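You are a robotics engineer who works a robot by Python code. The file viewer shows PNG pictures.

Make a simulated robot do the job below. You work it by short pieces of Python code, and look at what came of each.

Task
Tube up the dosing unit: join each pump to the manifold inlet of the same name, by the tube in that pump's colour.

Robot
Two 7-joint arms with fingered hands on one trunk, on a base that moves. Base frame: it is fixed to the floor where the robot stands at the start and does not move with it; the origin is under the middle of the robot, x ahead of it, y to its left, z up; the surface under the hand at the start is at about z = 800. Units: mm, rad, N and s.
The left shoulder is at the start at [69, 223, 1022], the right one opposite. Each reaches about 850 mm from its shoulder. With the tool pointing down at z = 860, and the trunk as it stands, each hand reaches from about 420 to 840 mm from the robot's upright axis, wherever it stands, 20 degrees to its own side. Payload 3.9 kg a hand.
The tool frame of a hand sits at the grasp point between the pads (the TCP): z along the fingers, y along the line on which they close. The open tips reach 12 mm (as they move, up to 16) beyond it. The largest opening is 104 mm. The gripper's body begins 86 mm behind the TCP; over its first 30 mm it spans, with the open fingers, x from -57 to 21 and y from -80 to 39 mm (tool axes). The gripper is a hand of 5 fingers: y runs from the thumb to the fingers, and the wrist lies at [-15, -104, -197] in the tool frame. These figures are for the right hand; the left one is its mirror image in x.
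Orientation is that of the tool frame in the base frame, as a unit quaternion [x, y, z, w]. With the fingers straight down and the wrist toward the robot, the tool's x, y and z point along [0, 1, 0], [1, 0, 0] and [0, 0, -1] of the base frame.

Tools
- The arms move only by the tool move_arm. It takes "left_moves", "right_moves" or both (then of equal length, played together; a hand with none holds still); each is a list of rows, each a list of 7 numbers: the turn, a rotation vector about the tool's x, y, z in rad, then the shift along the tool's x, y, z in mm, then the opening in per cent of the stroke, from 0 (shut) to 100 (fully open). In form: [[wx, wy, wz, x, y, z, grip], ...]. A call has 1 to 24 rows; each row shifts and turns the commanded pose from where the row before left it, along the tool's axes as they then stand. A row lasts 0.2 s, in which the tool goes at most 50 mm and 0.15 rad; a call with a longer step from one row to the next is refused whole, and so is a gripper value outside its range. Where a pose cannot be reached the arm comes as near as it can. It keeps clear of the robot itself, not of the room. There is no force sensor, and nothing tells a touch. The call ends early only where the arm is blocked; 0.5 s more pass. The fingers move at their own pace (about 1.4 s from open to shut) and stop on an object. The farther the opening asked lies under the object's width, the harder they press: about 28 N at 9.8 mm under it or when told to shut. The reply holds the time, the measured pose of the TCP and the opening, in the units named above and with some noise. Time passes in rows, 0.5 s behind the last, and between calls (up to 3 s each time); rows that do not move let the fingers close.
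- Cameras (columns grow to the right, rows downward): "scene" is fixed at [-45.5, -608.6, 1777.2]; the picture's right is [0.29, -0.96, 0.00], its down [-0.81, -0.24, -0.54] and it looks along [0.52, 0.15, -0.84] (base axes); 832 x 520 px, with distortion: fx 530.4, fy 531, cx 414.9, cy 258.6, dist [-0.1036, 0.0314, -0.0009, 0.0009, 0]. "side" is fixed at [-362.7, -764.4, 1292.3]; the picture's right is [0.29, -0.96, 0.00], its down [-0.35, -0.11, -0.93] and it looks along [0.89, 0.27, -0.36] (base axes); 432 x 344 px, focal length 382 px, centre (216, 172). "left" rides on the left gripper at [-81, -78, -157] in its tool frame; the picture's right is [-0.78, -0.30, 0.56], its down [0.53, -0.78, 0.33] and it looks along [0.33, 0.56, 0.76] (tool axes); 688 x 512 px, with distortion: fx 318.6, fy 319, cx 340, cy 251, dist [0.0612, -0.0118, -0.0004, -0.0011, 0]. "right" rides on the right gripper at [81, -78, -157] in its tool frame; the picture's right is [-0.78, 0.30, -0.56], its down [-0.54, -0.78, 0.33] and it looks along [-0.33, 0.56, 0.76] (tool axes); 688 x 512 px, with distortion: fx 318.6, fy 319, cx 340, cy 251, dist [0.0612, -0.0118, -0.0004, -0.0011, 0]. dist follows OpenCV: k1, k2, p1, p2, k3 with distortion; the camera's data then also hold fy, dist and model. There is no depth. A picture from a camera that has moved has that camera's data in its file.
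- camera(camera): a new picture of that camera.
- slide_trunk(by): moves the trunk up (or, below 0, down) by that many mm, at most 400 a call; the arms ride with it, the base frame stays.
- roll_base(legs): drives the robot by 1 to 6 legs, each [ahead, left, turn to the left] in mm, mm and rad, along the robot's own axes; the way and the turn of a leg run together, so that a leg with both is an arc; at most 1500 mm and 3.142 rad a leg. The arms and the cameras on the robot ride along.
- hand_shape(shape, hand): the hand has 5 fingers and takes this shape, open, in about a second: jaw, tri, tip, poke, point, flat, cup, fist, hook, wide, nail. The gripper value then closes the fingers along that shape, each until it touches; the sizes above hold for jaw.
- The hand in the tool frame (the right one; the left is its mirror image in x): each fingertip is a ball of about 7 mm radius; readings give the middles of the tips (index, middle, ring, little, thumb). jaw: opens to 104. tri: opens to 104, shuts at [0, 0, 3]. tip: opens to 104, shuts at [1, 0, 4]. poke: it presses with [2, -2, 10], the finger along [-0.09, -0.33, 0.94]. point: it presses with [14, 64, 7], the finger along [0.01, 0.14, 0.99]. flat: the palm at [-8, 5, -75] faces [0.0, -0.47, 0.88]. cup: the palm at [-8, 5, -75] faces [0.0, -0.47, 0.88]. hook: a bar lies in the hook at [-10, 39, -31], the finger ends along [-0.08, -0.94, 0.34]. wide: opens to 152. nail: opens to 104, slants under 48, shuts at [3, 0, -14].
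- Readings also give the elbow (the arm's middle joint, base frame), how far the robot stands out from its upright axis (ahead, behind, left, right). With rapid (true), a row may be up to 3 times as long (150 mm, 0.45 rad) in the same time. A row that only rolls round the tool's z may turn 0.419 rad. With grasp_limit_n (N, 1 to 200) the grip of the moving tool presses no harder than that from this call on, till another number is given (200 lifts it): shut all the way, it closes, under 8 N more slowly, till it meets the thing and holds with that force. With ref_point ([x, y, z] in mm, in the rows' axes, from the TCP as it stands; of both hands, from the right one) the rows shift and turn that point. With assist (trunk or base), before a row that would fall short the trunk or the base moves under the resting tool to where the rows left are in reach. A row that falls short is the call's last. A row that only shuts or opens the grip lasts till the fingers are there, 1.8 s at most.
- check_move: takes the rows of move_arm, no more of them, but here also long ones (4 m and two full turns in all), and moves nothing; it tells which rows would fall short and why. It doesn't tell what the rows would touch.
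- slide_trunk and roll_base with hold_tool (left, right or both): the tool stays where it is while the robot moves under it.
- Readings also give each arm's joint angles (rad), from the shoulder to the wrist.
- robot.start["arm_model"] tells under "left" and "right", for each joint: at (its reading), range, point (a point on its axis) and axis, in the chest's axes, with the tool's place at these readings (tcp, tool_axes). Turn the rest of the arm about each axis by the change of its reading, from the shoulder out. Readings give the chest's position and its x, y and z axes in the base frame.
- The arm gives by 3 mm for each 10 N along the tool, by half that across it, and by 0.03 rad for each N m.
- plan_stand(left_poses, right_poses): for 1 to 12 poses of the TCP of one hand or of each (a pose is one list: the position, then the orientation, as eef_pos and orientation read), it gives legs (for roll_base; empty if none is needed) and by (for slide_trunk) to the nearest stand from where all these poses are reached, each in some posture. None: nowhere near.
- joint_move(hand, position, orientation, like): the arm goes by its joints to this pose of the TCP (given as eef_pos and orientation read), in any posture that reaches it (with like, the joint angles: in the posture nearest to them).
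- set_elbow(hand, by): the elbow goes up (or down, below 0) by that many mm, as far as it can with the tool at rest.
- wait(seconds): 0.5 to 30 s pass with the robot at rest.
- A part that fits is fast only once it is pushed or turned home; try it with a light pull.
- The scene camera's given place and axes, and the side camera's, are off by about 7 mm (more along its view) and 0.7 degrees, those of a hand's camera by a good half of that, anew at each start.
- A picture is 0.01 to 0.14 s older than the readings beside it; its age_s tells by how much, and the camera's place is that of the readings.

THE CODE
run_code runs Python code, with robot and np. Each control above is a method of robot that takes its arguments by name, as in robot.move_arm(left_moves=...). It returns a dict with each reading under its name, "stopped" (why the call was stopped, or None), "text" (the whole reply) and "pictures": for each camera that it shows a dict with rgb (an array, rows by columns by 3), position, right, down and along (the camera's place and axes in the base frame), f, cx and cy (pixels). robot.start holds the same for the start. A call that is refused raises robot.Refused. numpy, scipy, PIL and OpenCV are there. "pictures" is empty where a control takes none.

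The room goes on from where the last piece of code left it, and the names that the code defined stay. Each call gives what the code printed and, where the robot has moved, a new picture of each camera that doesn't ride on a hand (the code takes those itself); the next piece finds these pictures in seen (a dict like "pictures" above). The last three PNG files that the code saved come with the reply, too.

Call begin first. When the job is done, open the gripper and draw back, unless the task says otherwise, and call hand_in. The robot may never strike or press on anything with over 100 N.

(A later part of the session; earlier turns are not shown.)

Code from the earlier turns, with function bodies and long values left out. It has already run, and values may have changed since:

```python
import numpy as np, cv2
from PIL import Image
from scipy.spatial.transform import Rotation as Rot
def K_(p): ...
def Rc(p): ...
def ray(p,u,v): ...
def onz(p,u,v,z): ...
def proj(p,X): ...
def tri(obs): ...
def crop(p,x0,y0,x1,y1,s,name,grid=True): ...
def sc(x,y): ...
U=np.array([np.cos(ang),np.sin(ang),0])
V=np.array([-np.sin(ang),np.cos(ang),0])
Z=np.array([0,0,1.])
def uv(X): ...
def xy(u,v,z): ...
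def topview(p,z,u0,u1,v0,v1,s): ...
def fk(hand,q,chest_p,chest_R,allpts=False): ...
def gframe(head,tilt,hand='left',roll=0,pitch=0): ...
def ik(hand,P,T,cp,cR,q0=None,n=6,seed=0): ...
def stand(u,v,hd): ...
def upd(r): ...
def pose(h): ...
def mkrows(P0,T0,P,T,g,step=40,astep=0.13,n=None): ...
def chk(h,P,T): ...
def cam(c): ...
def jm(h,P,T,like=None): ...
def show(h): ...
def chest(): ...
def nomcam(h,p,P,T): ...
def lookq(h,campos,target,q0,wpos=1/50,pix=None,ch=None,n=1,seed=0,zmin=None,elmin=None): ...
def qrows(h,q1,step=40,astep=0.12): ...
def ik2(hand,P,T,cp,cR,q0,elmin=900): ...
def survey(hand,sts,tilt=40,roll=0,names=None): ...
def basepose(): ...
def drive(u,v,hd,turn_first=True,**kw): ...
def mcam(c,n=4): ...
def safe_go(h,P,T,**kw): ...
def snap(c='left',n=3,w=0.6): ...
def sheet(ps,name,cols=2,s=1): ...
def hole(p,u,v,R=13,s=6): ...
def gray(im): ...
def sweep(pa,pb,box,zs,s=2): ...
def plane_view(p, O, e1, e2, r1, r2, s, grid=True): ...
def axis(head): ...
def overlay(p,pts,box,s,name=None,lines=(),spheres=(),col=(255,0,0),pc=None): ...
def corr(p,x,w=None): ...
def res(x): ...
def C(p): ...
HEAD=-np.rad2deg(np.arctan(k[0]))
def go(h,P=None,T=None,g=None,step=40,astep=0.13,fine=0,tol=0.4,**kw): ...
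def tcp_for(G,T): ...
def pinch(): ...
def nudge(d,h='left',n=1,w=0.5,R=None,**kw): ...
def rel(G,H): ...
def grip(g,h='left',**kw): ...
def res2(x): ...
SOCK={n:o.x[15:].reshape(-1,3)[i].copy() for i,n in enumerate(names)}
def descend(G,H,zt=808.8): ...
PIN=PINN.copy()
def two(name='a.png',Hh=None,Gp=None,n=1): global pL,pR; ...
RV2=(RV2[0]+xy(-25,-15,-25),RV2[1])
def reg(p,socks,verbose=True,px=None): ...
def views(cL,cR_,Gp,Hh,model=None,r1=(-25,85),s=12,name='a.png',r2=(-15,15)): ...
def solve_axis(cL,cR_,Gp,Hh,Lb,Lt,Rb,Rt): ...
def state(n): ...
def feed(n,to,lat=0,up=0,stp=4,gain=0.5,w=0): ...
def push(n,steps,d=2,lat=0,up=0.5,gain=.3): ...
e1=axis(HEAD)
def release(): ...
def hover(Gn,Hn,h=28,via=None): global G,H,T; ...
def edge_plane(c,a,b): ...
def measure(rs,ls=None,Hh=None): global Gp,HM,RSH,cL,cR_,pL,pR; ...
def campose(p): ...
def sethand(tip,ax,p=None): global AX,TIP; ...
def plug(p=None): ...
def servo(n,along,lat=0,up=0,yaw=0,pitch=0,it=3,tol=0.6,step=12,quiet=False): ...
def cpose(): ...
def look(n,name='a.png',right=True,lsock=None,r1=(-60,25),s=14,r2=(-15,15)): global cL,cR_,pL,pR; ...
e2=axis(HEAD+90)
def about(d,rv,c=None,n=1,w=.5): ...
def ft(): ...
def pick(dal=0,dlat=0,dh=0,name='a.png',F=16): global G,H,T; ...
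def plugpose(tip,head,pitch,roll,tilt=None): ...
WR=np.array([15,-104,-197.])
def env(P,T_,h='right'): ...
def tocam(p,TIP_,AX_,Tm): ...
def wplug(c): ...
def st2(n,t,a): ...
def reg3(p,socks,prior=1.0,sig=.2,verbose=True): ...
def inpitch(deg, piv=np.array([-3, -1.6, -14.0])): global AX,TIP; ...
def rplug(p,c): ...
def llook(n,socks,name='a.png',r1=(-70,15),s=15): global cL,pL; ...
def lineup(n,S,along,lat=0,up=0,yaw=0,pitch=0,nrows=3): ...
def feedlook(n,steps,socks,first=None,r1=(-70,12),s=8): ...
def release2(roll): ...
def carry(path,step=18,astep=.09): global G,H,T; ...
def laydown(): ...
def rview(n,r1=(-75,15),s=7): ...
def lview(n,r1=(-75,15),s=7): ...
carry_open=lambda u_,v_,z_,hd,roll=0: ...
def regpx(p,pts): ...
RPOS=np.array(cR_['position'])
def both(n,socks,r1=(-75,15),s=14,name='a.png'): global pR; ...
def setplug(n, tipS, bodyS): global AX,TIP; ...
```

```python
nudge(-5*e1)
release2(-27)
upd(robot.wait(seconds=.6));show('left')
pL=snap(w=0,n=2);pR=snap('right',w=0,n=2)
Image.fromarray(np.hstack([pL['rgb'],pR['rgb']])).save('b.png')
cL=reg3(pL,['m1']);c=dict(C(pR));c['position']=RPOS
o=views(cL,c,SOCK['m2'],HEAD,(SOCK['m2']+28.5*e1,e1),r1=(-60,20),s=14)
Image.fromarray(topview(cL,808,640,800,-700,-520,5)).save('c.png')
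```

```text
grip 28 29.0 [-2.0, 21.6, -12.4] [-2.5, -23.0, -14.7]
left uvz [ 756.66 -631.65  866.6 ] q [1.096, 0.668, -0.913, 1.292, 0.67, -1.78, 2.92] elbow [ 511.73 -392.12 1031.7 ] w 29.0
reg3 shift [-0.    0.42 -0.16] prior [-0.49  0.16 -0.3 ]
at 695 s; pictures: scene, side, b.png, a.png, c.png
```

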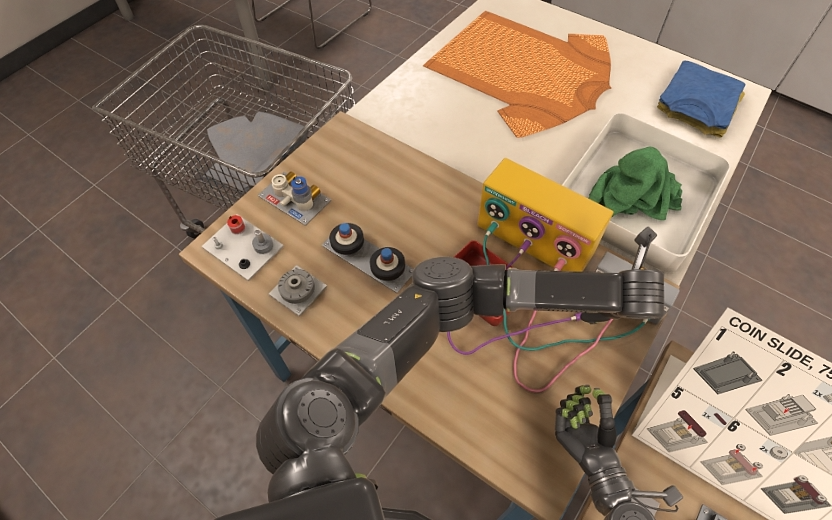

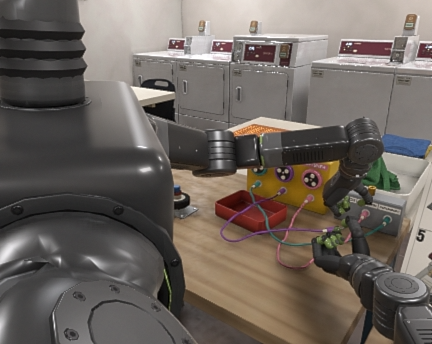

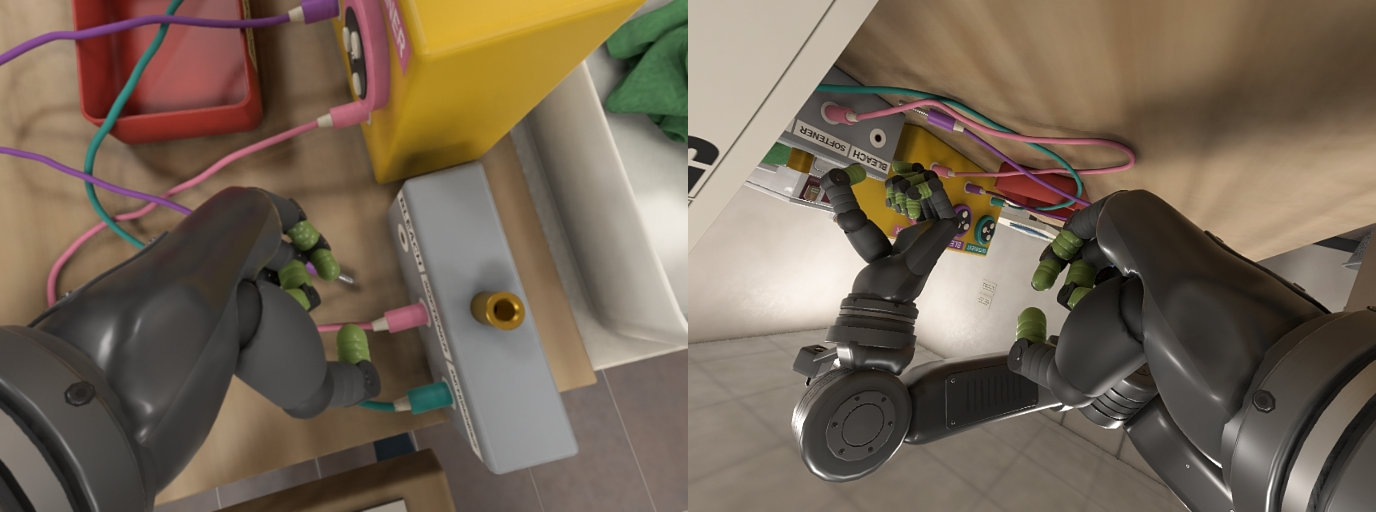

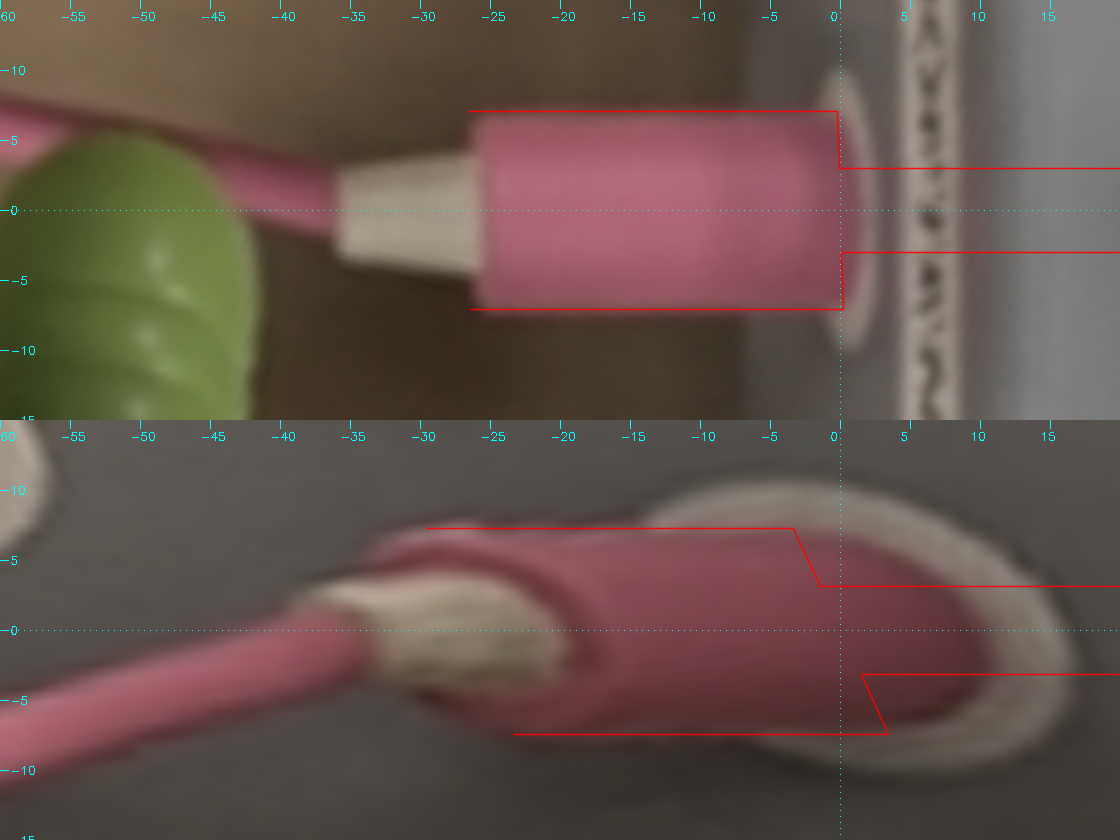

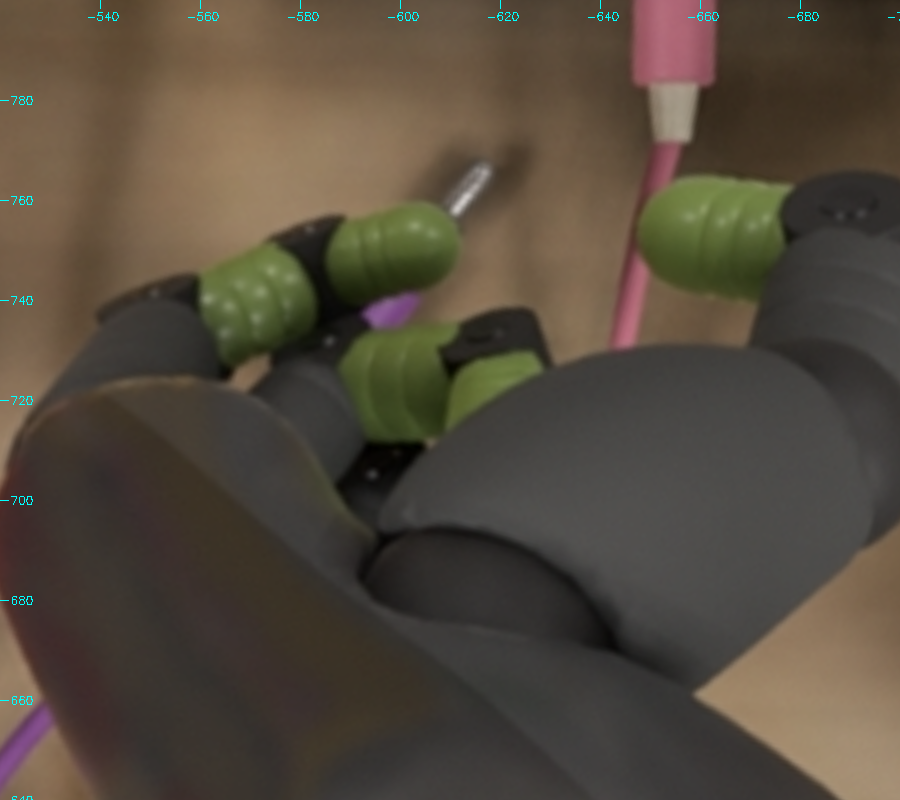

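```python
RV7=pose('right')
safe_go('right',xy(430,-730,965),RV2[1],step=30);show('right')
carry_open(725,-600,895,-20,-15)
hover(xy(730.5,-587.5,808),-38,via=60)
Image.fromarray(snap(w=0,n=1)['rgb']).save('b.png')
```

```text
right uvz [ 431.52 -730.43  966.  ] q [0.918, 0.49, -1.196, 1.566, 2.407, -0.812, 1.489] elbow [  20.77 -994.8   965.2 ] w 12.5
left uvz [ 731.61 -588.03  821.6 ] q [1.035, 0.852, -1.18, 1.557, 0.485, -1.646, 2.34] elbow [ 503.96 -331.37 1033.  ] w 29.0
[-1.03  0.35 27.74]
at 701 s; pictures: scene, side, a.png, b.png
```

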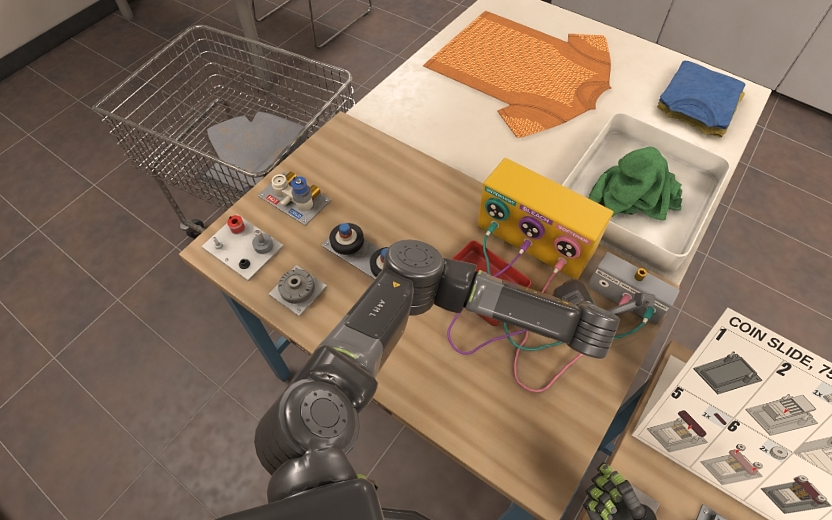

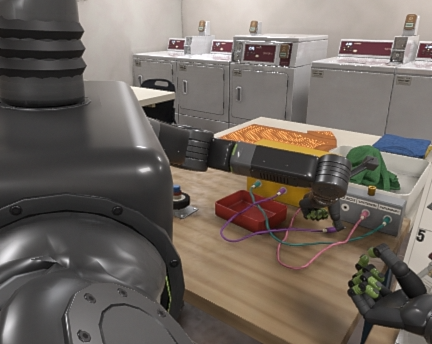

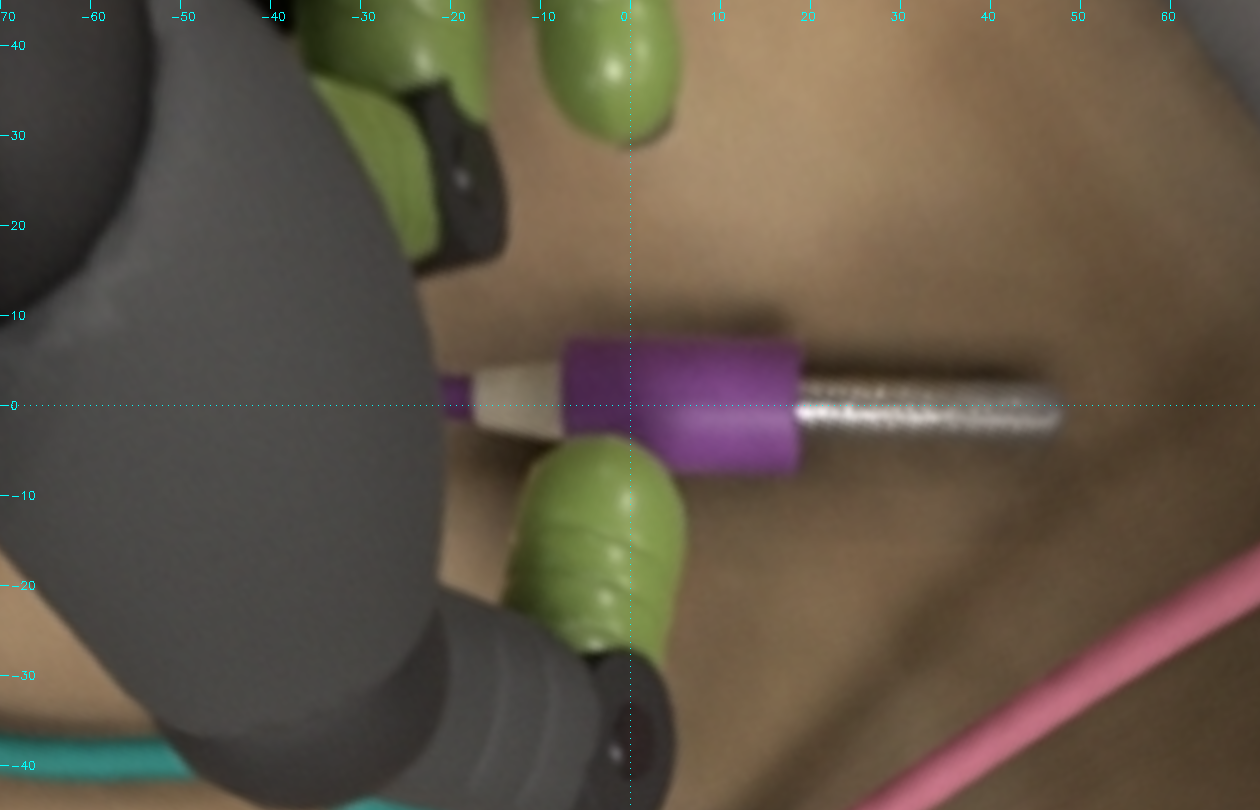

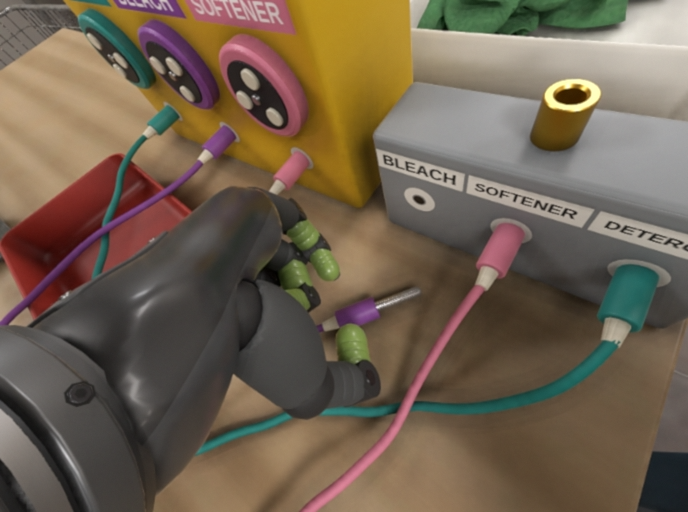

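```python
grip(21)
pick(3.9,0.2,-0.8)
```

```text
grip 21 23.0 [-2.6, 18.7, -14.3] [-2.2, -19.3, -15.1]
[ 0.04 -0.26  6.67]
[ 0.68 -0.73 -0.68] 23.0 [-3.1, 18.2, -13.4] [-2.8, -20.0, -16.5]
grip 0 9.9 [-3.8, 11.2, -13.7] [-2.6, -13.8, -15.0]
[ 0.81 -0.37 -0.89] 9.7 [-3.8, 11.2, -13.7] [-2.8, -12.3, -15.6]
[ 0.11 -0.26 12.7 ] 9.0 [-3.2, 10.9, -13.4] [-2.9, -13.8, -15.0]
grip 0 8.2 [-2.0, 10.5, -13.6] [-3.2, -13.4, -15.0]
8.2 [-2.0, 10.5, -13.6] [-3.2, -13.4, -15.0]
at 712 s; pictures: scene, side, a.png
```

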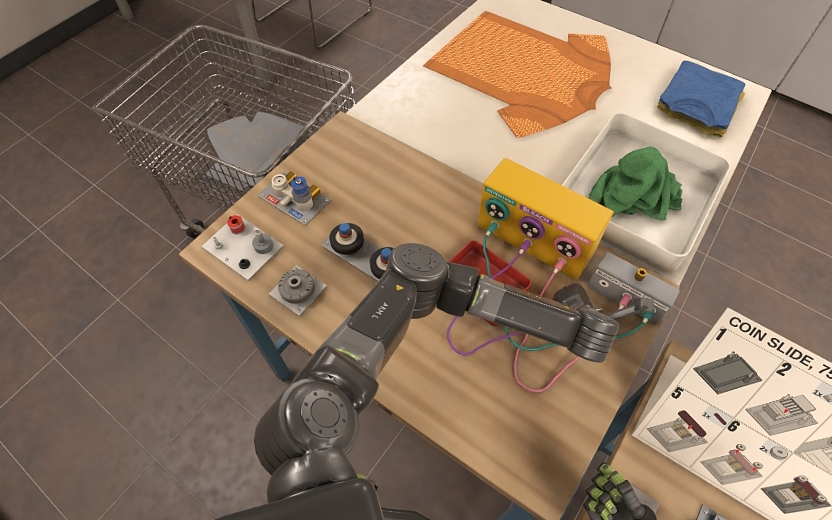

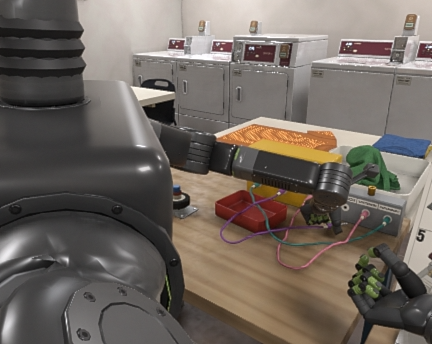

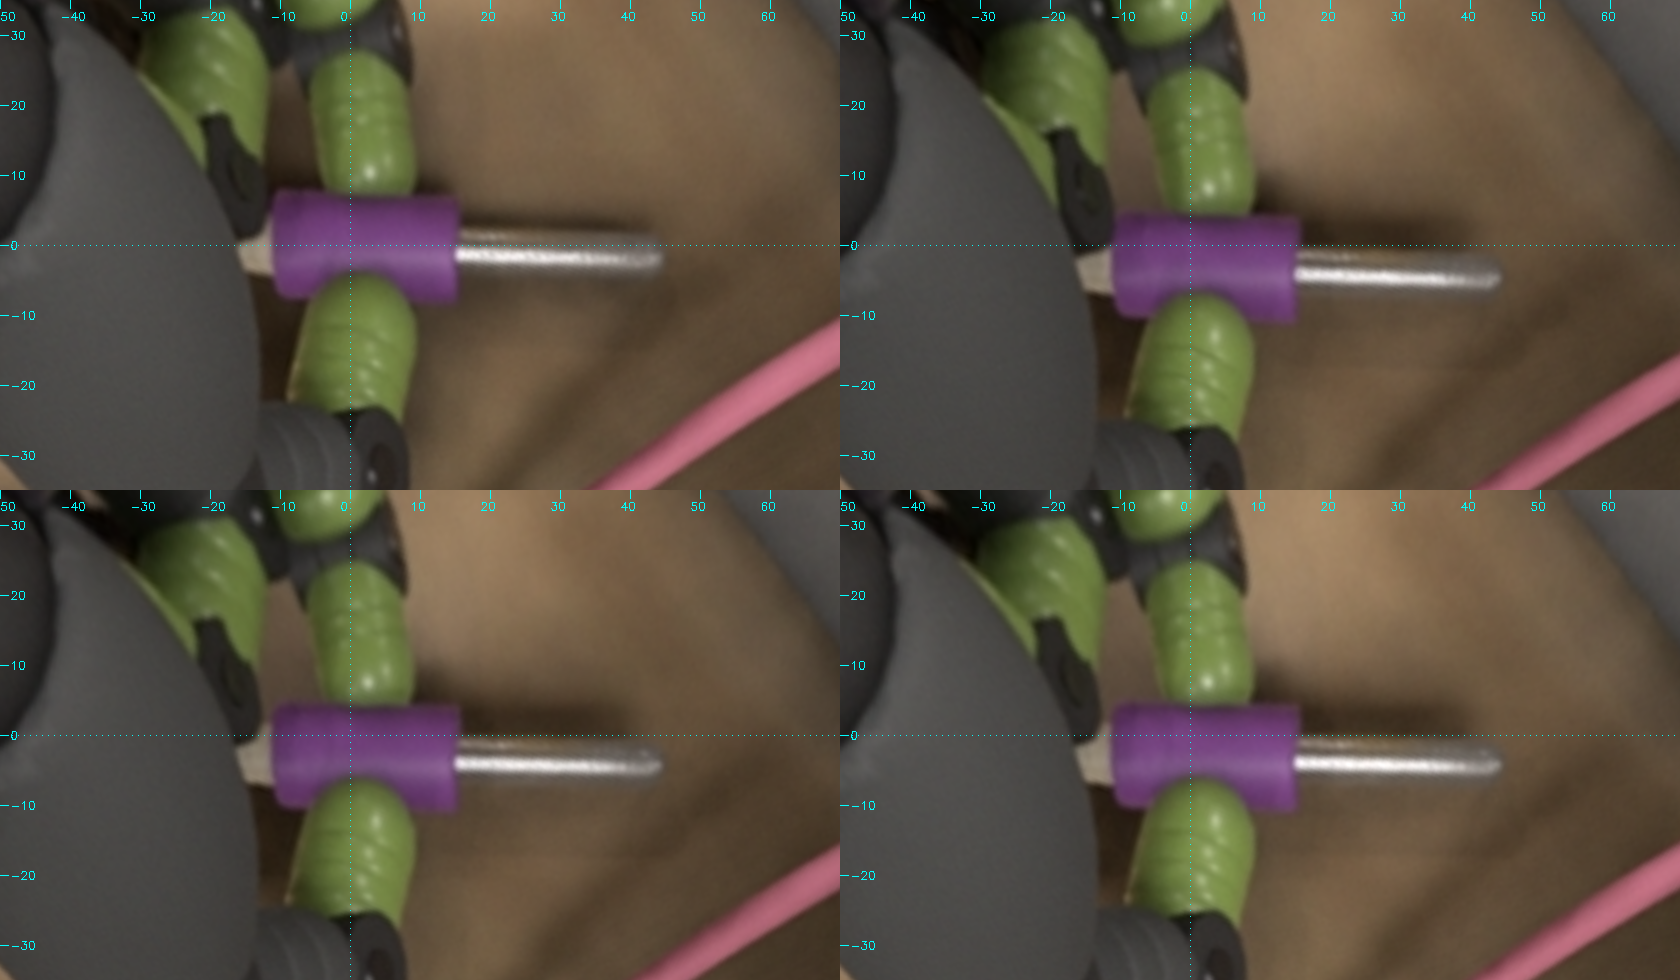

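```python
TIP=np.array([-44.3,-3.5,2.0]);AX=np.array([-0.935,-0.02,0.355]);AX/=np.linalg.norm(AX)
nudge(Z*20,n=2,w=0)
P1,T1=plugpose(SOCK['m1']-26*e1-10*e2,HEAD-15,0,-18);print('wrist',uv(P1+T1@WR),'pinch',uv(P1+T1@PIN),env(P1,T1,'left'))
safe_go('left',P1,T1,step=8,astep=.05);show('left')
RV8=(RV7[0]-22*V-18*U+8*Z,RV7[1]);print(env(*RV8))
safe_go('right',*RV8,step=25);show('right');upd(robot.wait(seconds=.6))
pL=snap(w=0,n=2);pR=snap('right',w=0,n=3);cR_=C(pR);cL=reg3(pL,['m1'])
x,y=proj(cR_,SOCK['m1']);print(x,y);crop(pR,x-55,y-45,x+85,y+45,9,'b.png')
m=rplug(pL,cL);print(st2('m1',*m));Gp=pinch();HM=HEAD-15
o=views(cL,cR_,Gp,HM,m)
Image.fromarray(np.hstack([pL['rgb'],pR['rgb']])).save('c.png')
```

```text
wrist [ 648.45 -618.02 1030.38] pinch [ 738.82 -592.71  841.11] (array([ 635.72, -641.06,  796.39]), array([ 770.48, -509.36,  962.81]))
left uvz [ 738.15 -598.5   828.8 ] q [1.038, 0.789, -1.009, 1.403, 0.702, -1.705, 2.592] elbow [ 505.47 -349.52 1028.  ] w 8.2
(array([ 394.55, -795.63,  849.58]), array([ 556.7 , -620.21,  987.02]))
right uvz [ 530.79 -677.81  946.7 ] q [0.974, 0.272, -1.377, 1.504, 2.381, -0.304, 1.96] elbow [  91.06 -956.77  961.4 ] w 12.5
reg3 shift [ 0.07 -0.06 -0.04] prior [-0.37  0.05 -0.17]
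195.8186177775753 136.7106727111082
[-26.71 -11.22   1.58 -15.11   0.15]
at 718 s; pictures: scene, side, b.png, a.png, c.png
```

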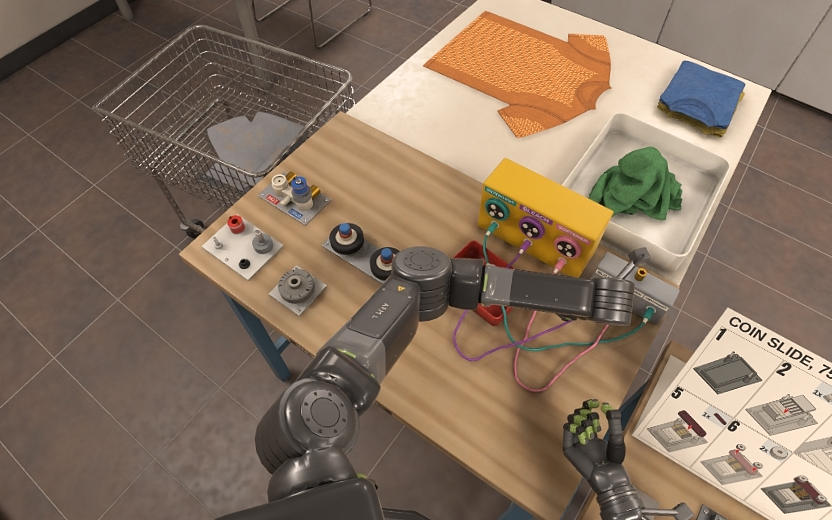

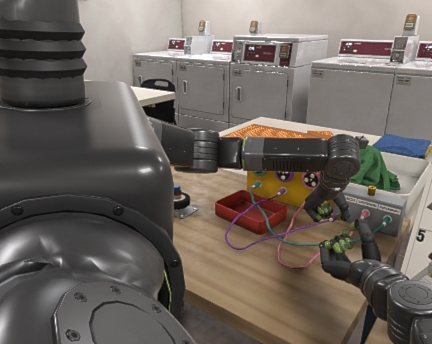

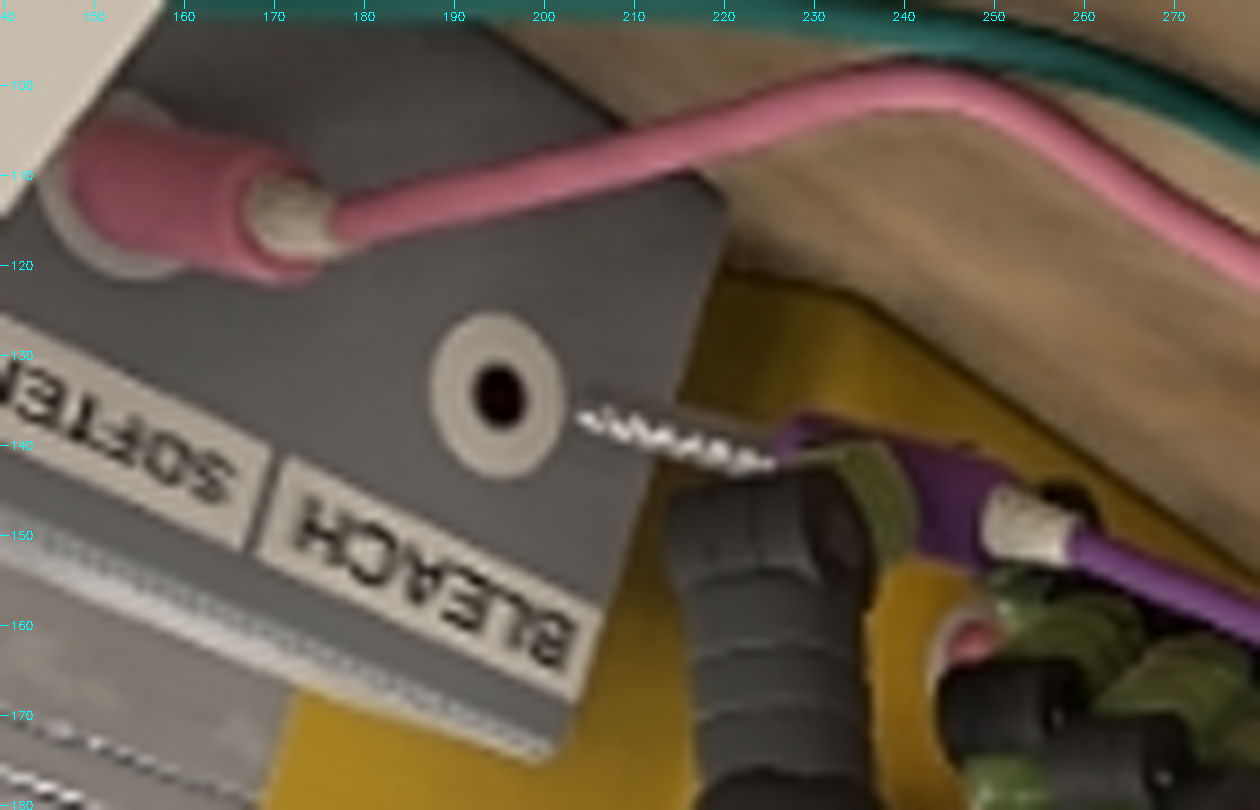

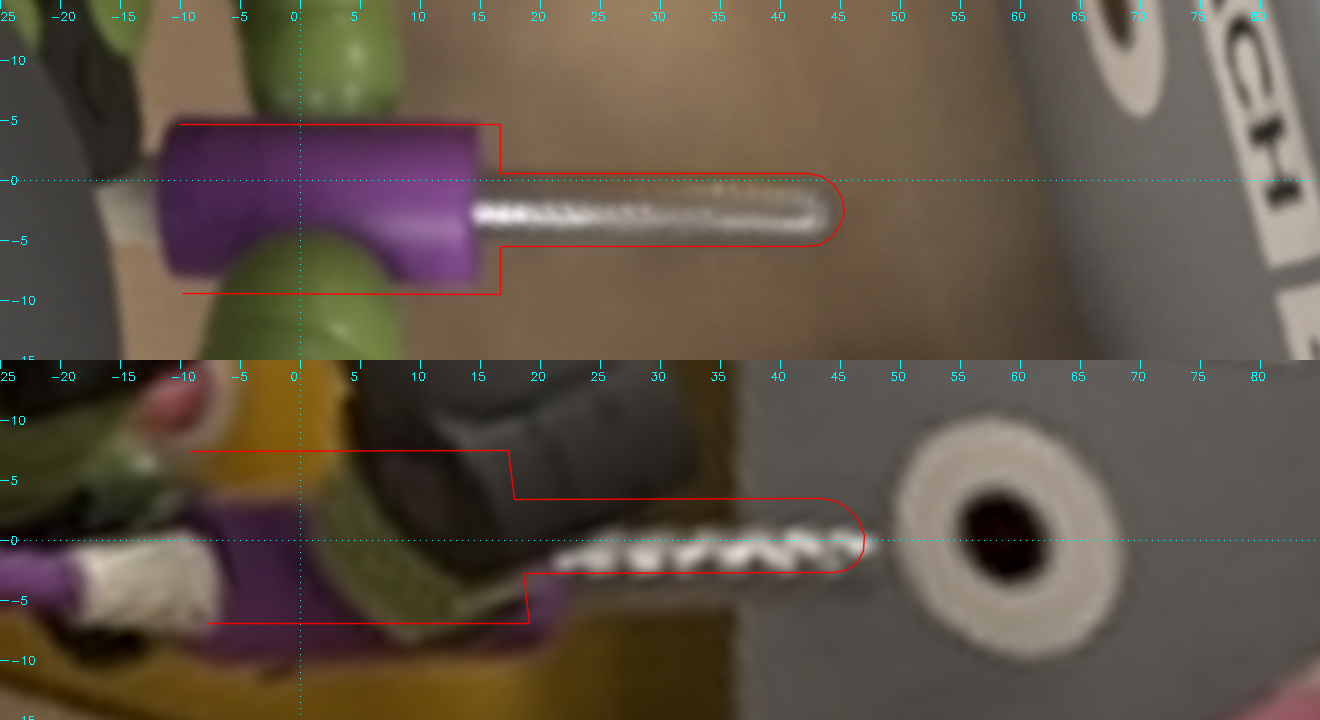

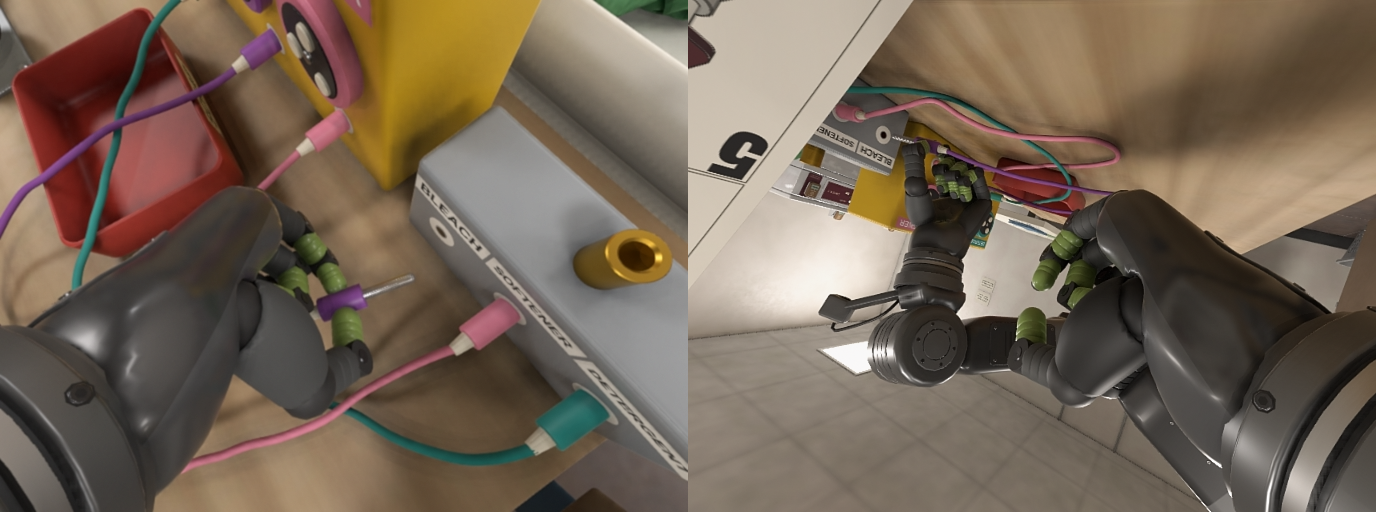

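```python
cR_=reg(pR,['m1']);RPOS=np.array(cR_['position'])
o=views(cL,cR_,Gp,HM,None,name=None)
cR2=dict(cR_);cR2['rgb']=np.clip((pR['rgb'].astype(float)-30)*2.5,0,255).astype('u1')
o2=views(None,cR2,Gp,HM,None,name=None)
sheet(o+o2,'a.png',cols=1)
```

```text
right m1 px err [-0.75 -2.17] shift [-0.6   1.29  1.92] area 32.4
at 718 s; pictures: a.png
```

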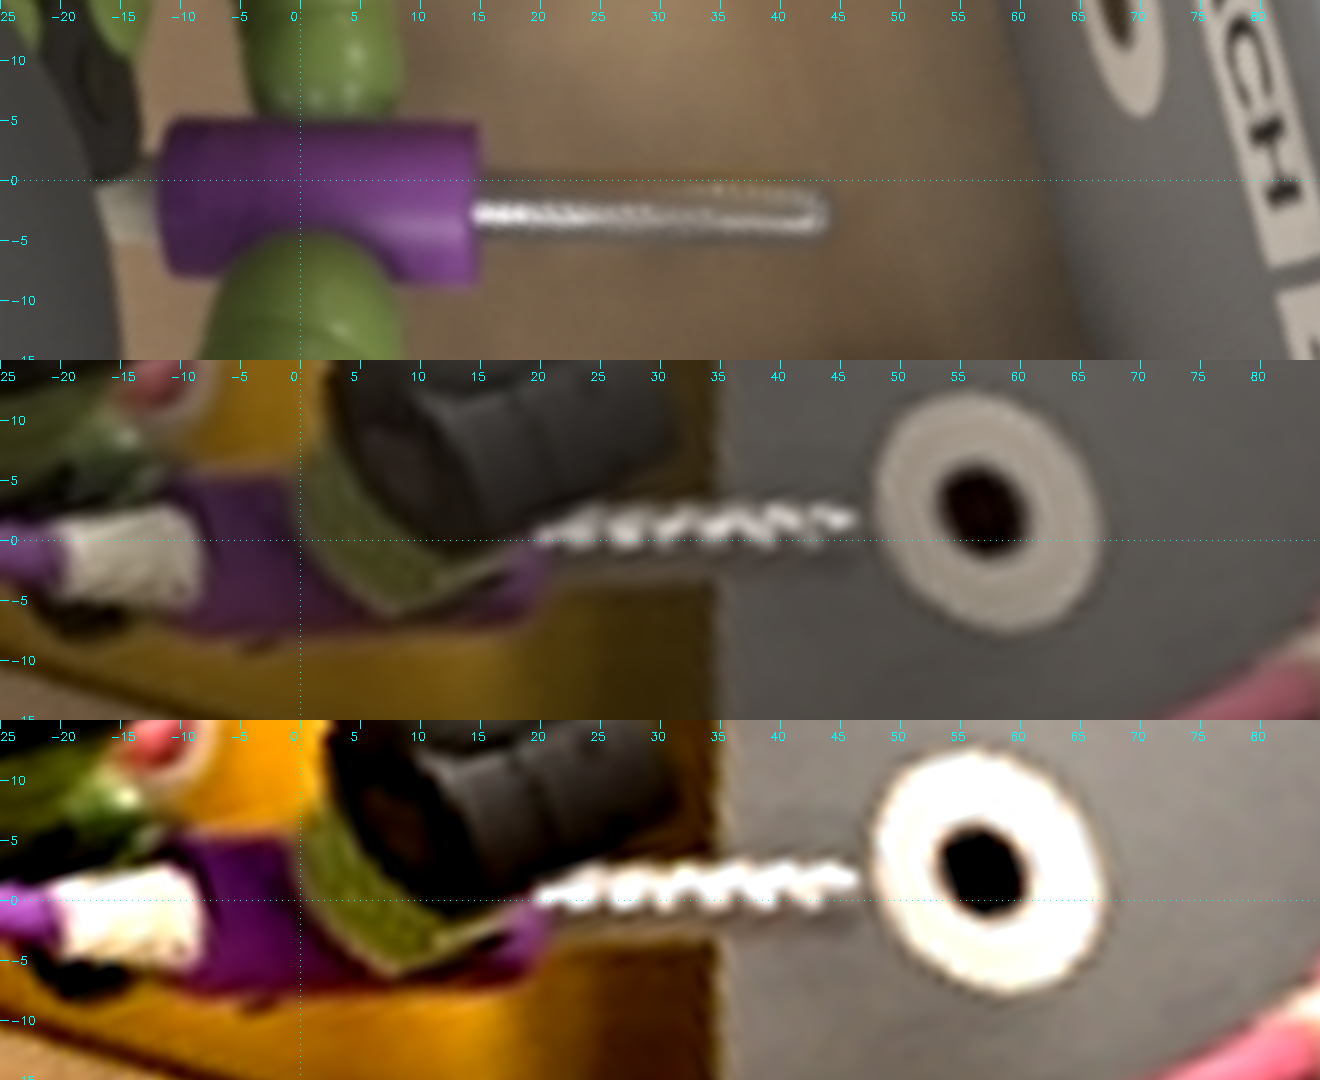

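```python
t,ax=solve_axis(cL,cR_,Gp,HM,(-8,-1.45),(44.5,-2.7),(-7,-1.3),(46.5,0.2));sethand(t,ax)
P_,T_=campose(pL);sh=np.array(cL['position'])-np.array(C(pL)['position']);TIP=TIP-T_.T@sh;S=st2('m1',t,ax);print(TIP,S)
P0,T0=pose('left');w=Rot.align_vectors([e1],[T0@AX])[0].as_rotvec()
about((-11-S[0])*e1-S[1]*e2-S[2]*Z,w,c=TIP,n=6)
S=both('m1',['m1'])
Image.fromarray(np.hstack([pL['rgb'],pR['rgb']])).save('c.png')
```

```text
TIP [-43.57  -3.64   2.  ] AX [-0.941, -0.054, 0.334]
[-43.51  -3.62   1.92] [-27.5  -11.2    1.43 -16.6    1.96]
reg3 shift [-0.49 -0.07 -0.48] prior [-0.62  0.32 -0.46]
rstate [-11.1   -0.18   0.29  -0.26  -0.04] state [-11.25   0.2    0.31  -0.26  -0.04] (8.2, [-2.0, 10.5, -13.6], [-2.3, -12.9, -15.6])
at 720 s; pictures: scene, side, a.png, c.png
```

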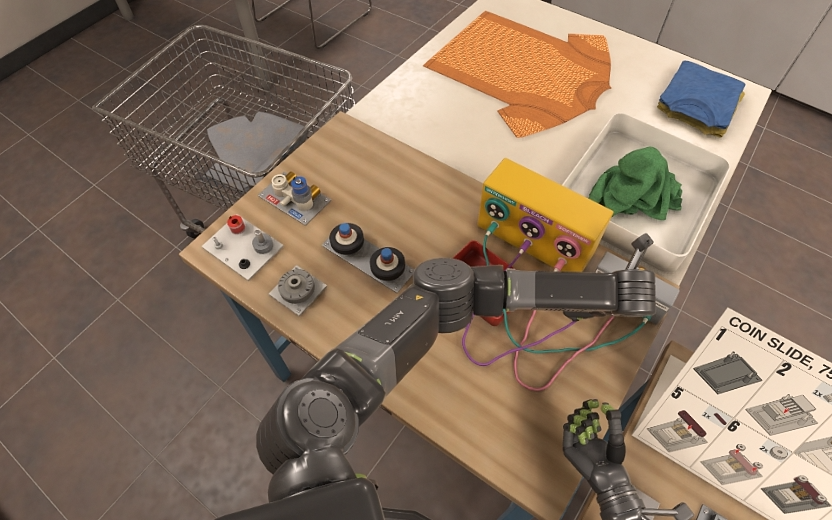

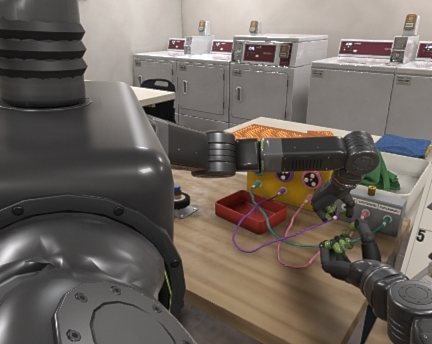

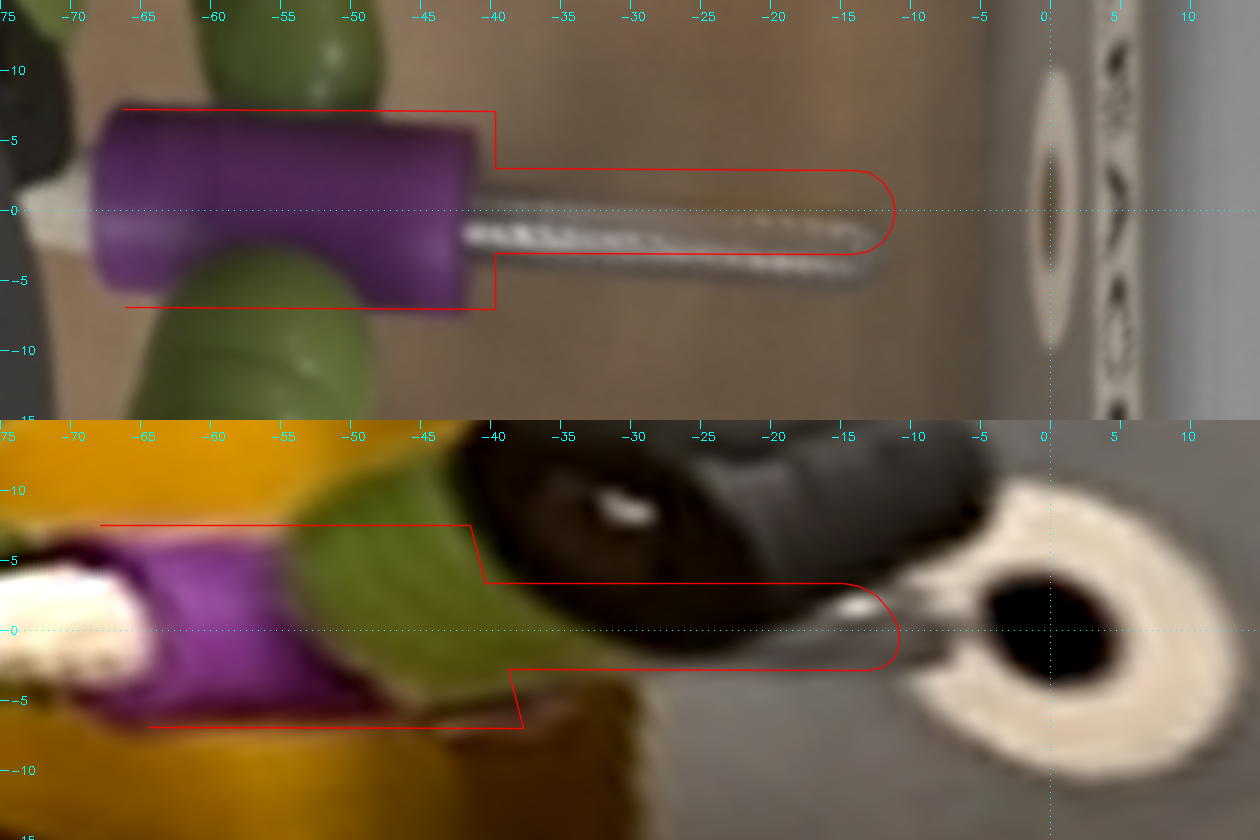

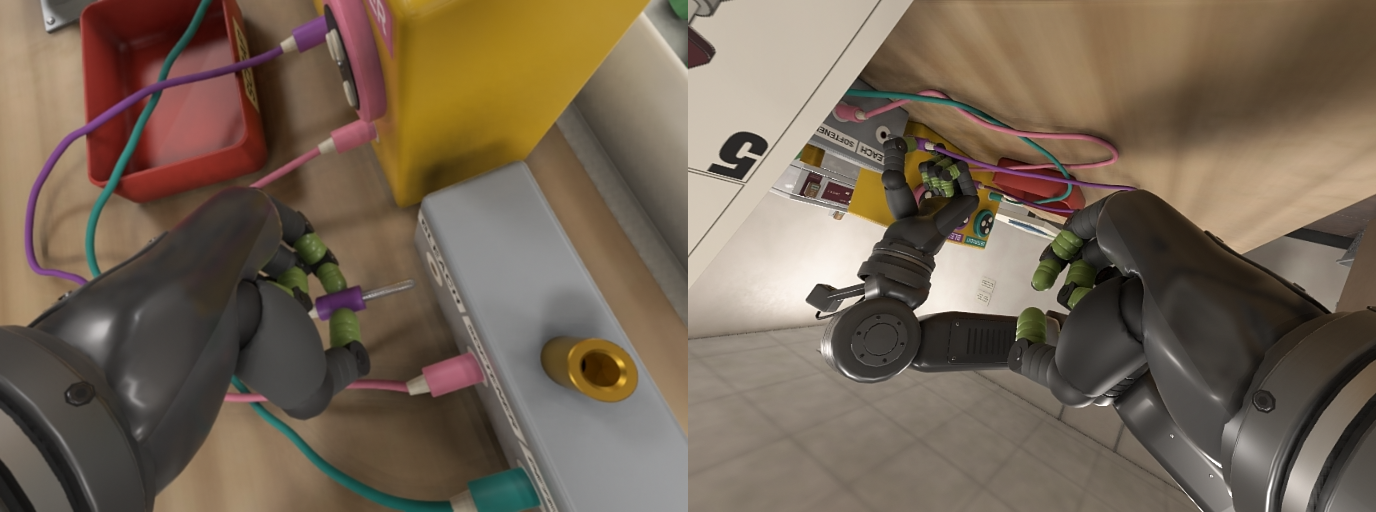

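```python
S=setplug('m1',(-12,-3.1,0.7),(-65,0.9,0.1))
lineup('m1',S,-5.5,lat=-0.3,yaw=-0.8)
S=both('m1',['m1'])
```

```text
[-42.35  -6.47   2.06] [-0.93 -0.13  0.34] [-12.    -3.1    0.7   -4.32   0.65]
reg3 shift [ 2.93 -0.07  0.33] prior [-0.53 -0.69 -0.05]
rstate [-2.45  2.11  0.74 -0.86  0.31] state [-5.89  1.43  0.37 -0.86  0.31] (8.1, [-2.0, 10.5, -13.6], [-1.5, -12.8, -15.7])
at 722 s; pictures: scene, side, a.png
```

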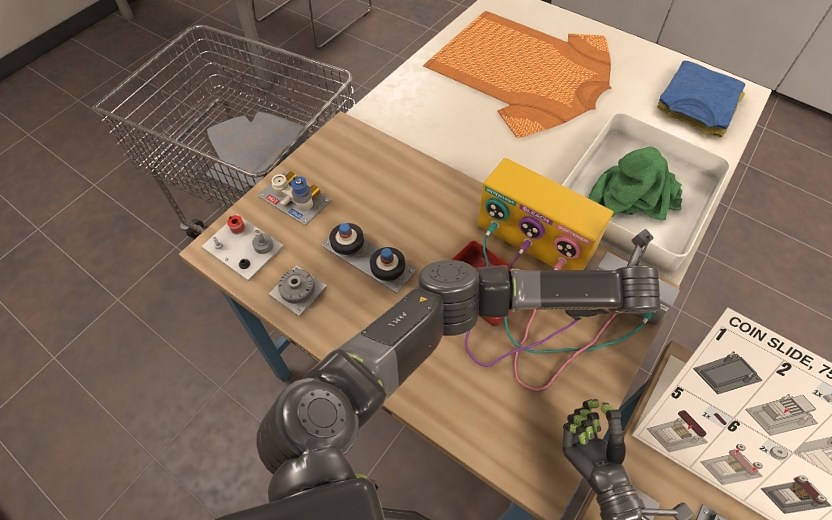

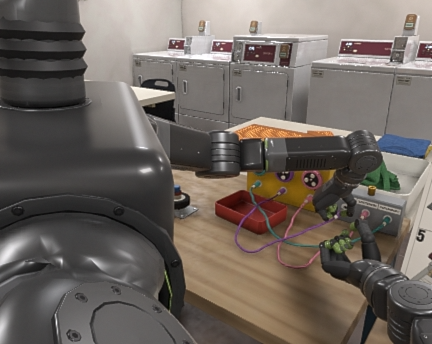

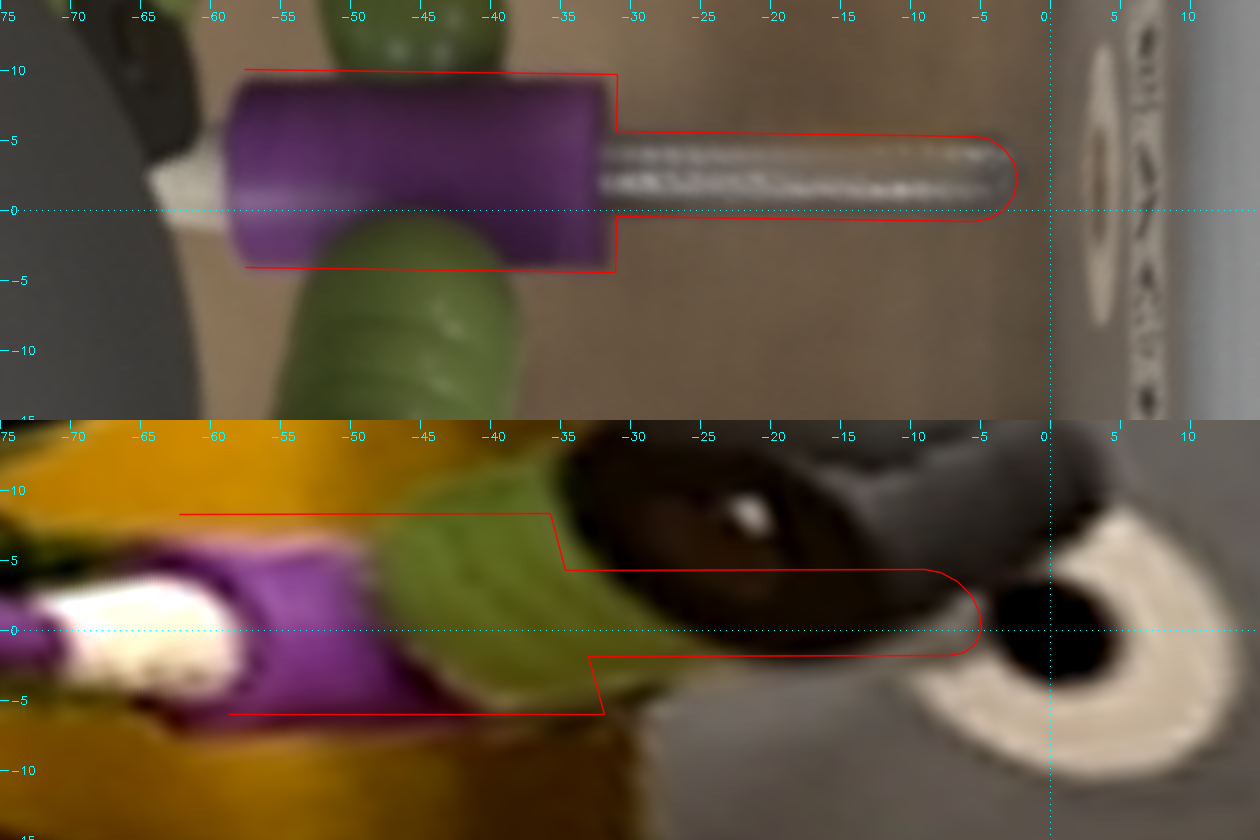

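```python
feedlook('m1',[3.5,2.5,2,2.5],None,first=-0.4*e2-0.6*Z)
```

```text
[-2.59  1.64 -0.04 -0.84  0.37] [-2.58  1.44 -0.54] (8.2, [-2.0, 10.5, -13.6], [-1.5, -12.8, -15.7])
[-0.58  0.52 -1.96 -0.98  0.26] [-0.56  0.71 -1.09] (8.3, [-2.0, 10.5, -13.6], [-3.2, -13.6, -15.5])
[ 2.54  0.48 -0.47 -0.93  0.36] [ 1.6   0.77 -0.4 ] (8.3, [-2.0, 10.5, -13.6], [-3.2, -13.6, -15.5])
[ 4.52  0.4  -0.08 -0.94  0.32] [4.09 0.26 0.27] (8.1, [-2.0, 10.5, -13.6], [-3.0, -12.8, -14.9])
at 726 s; pictures: scene, side, a.png
```

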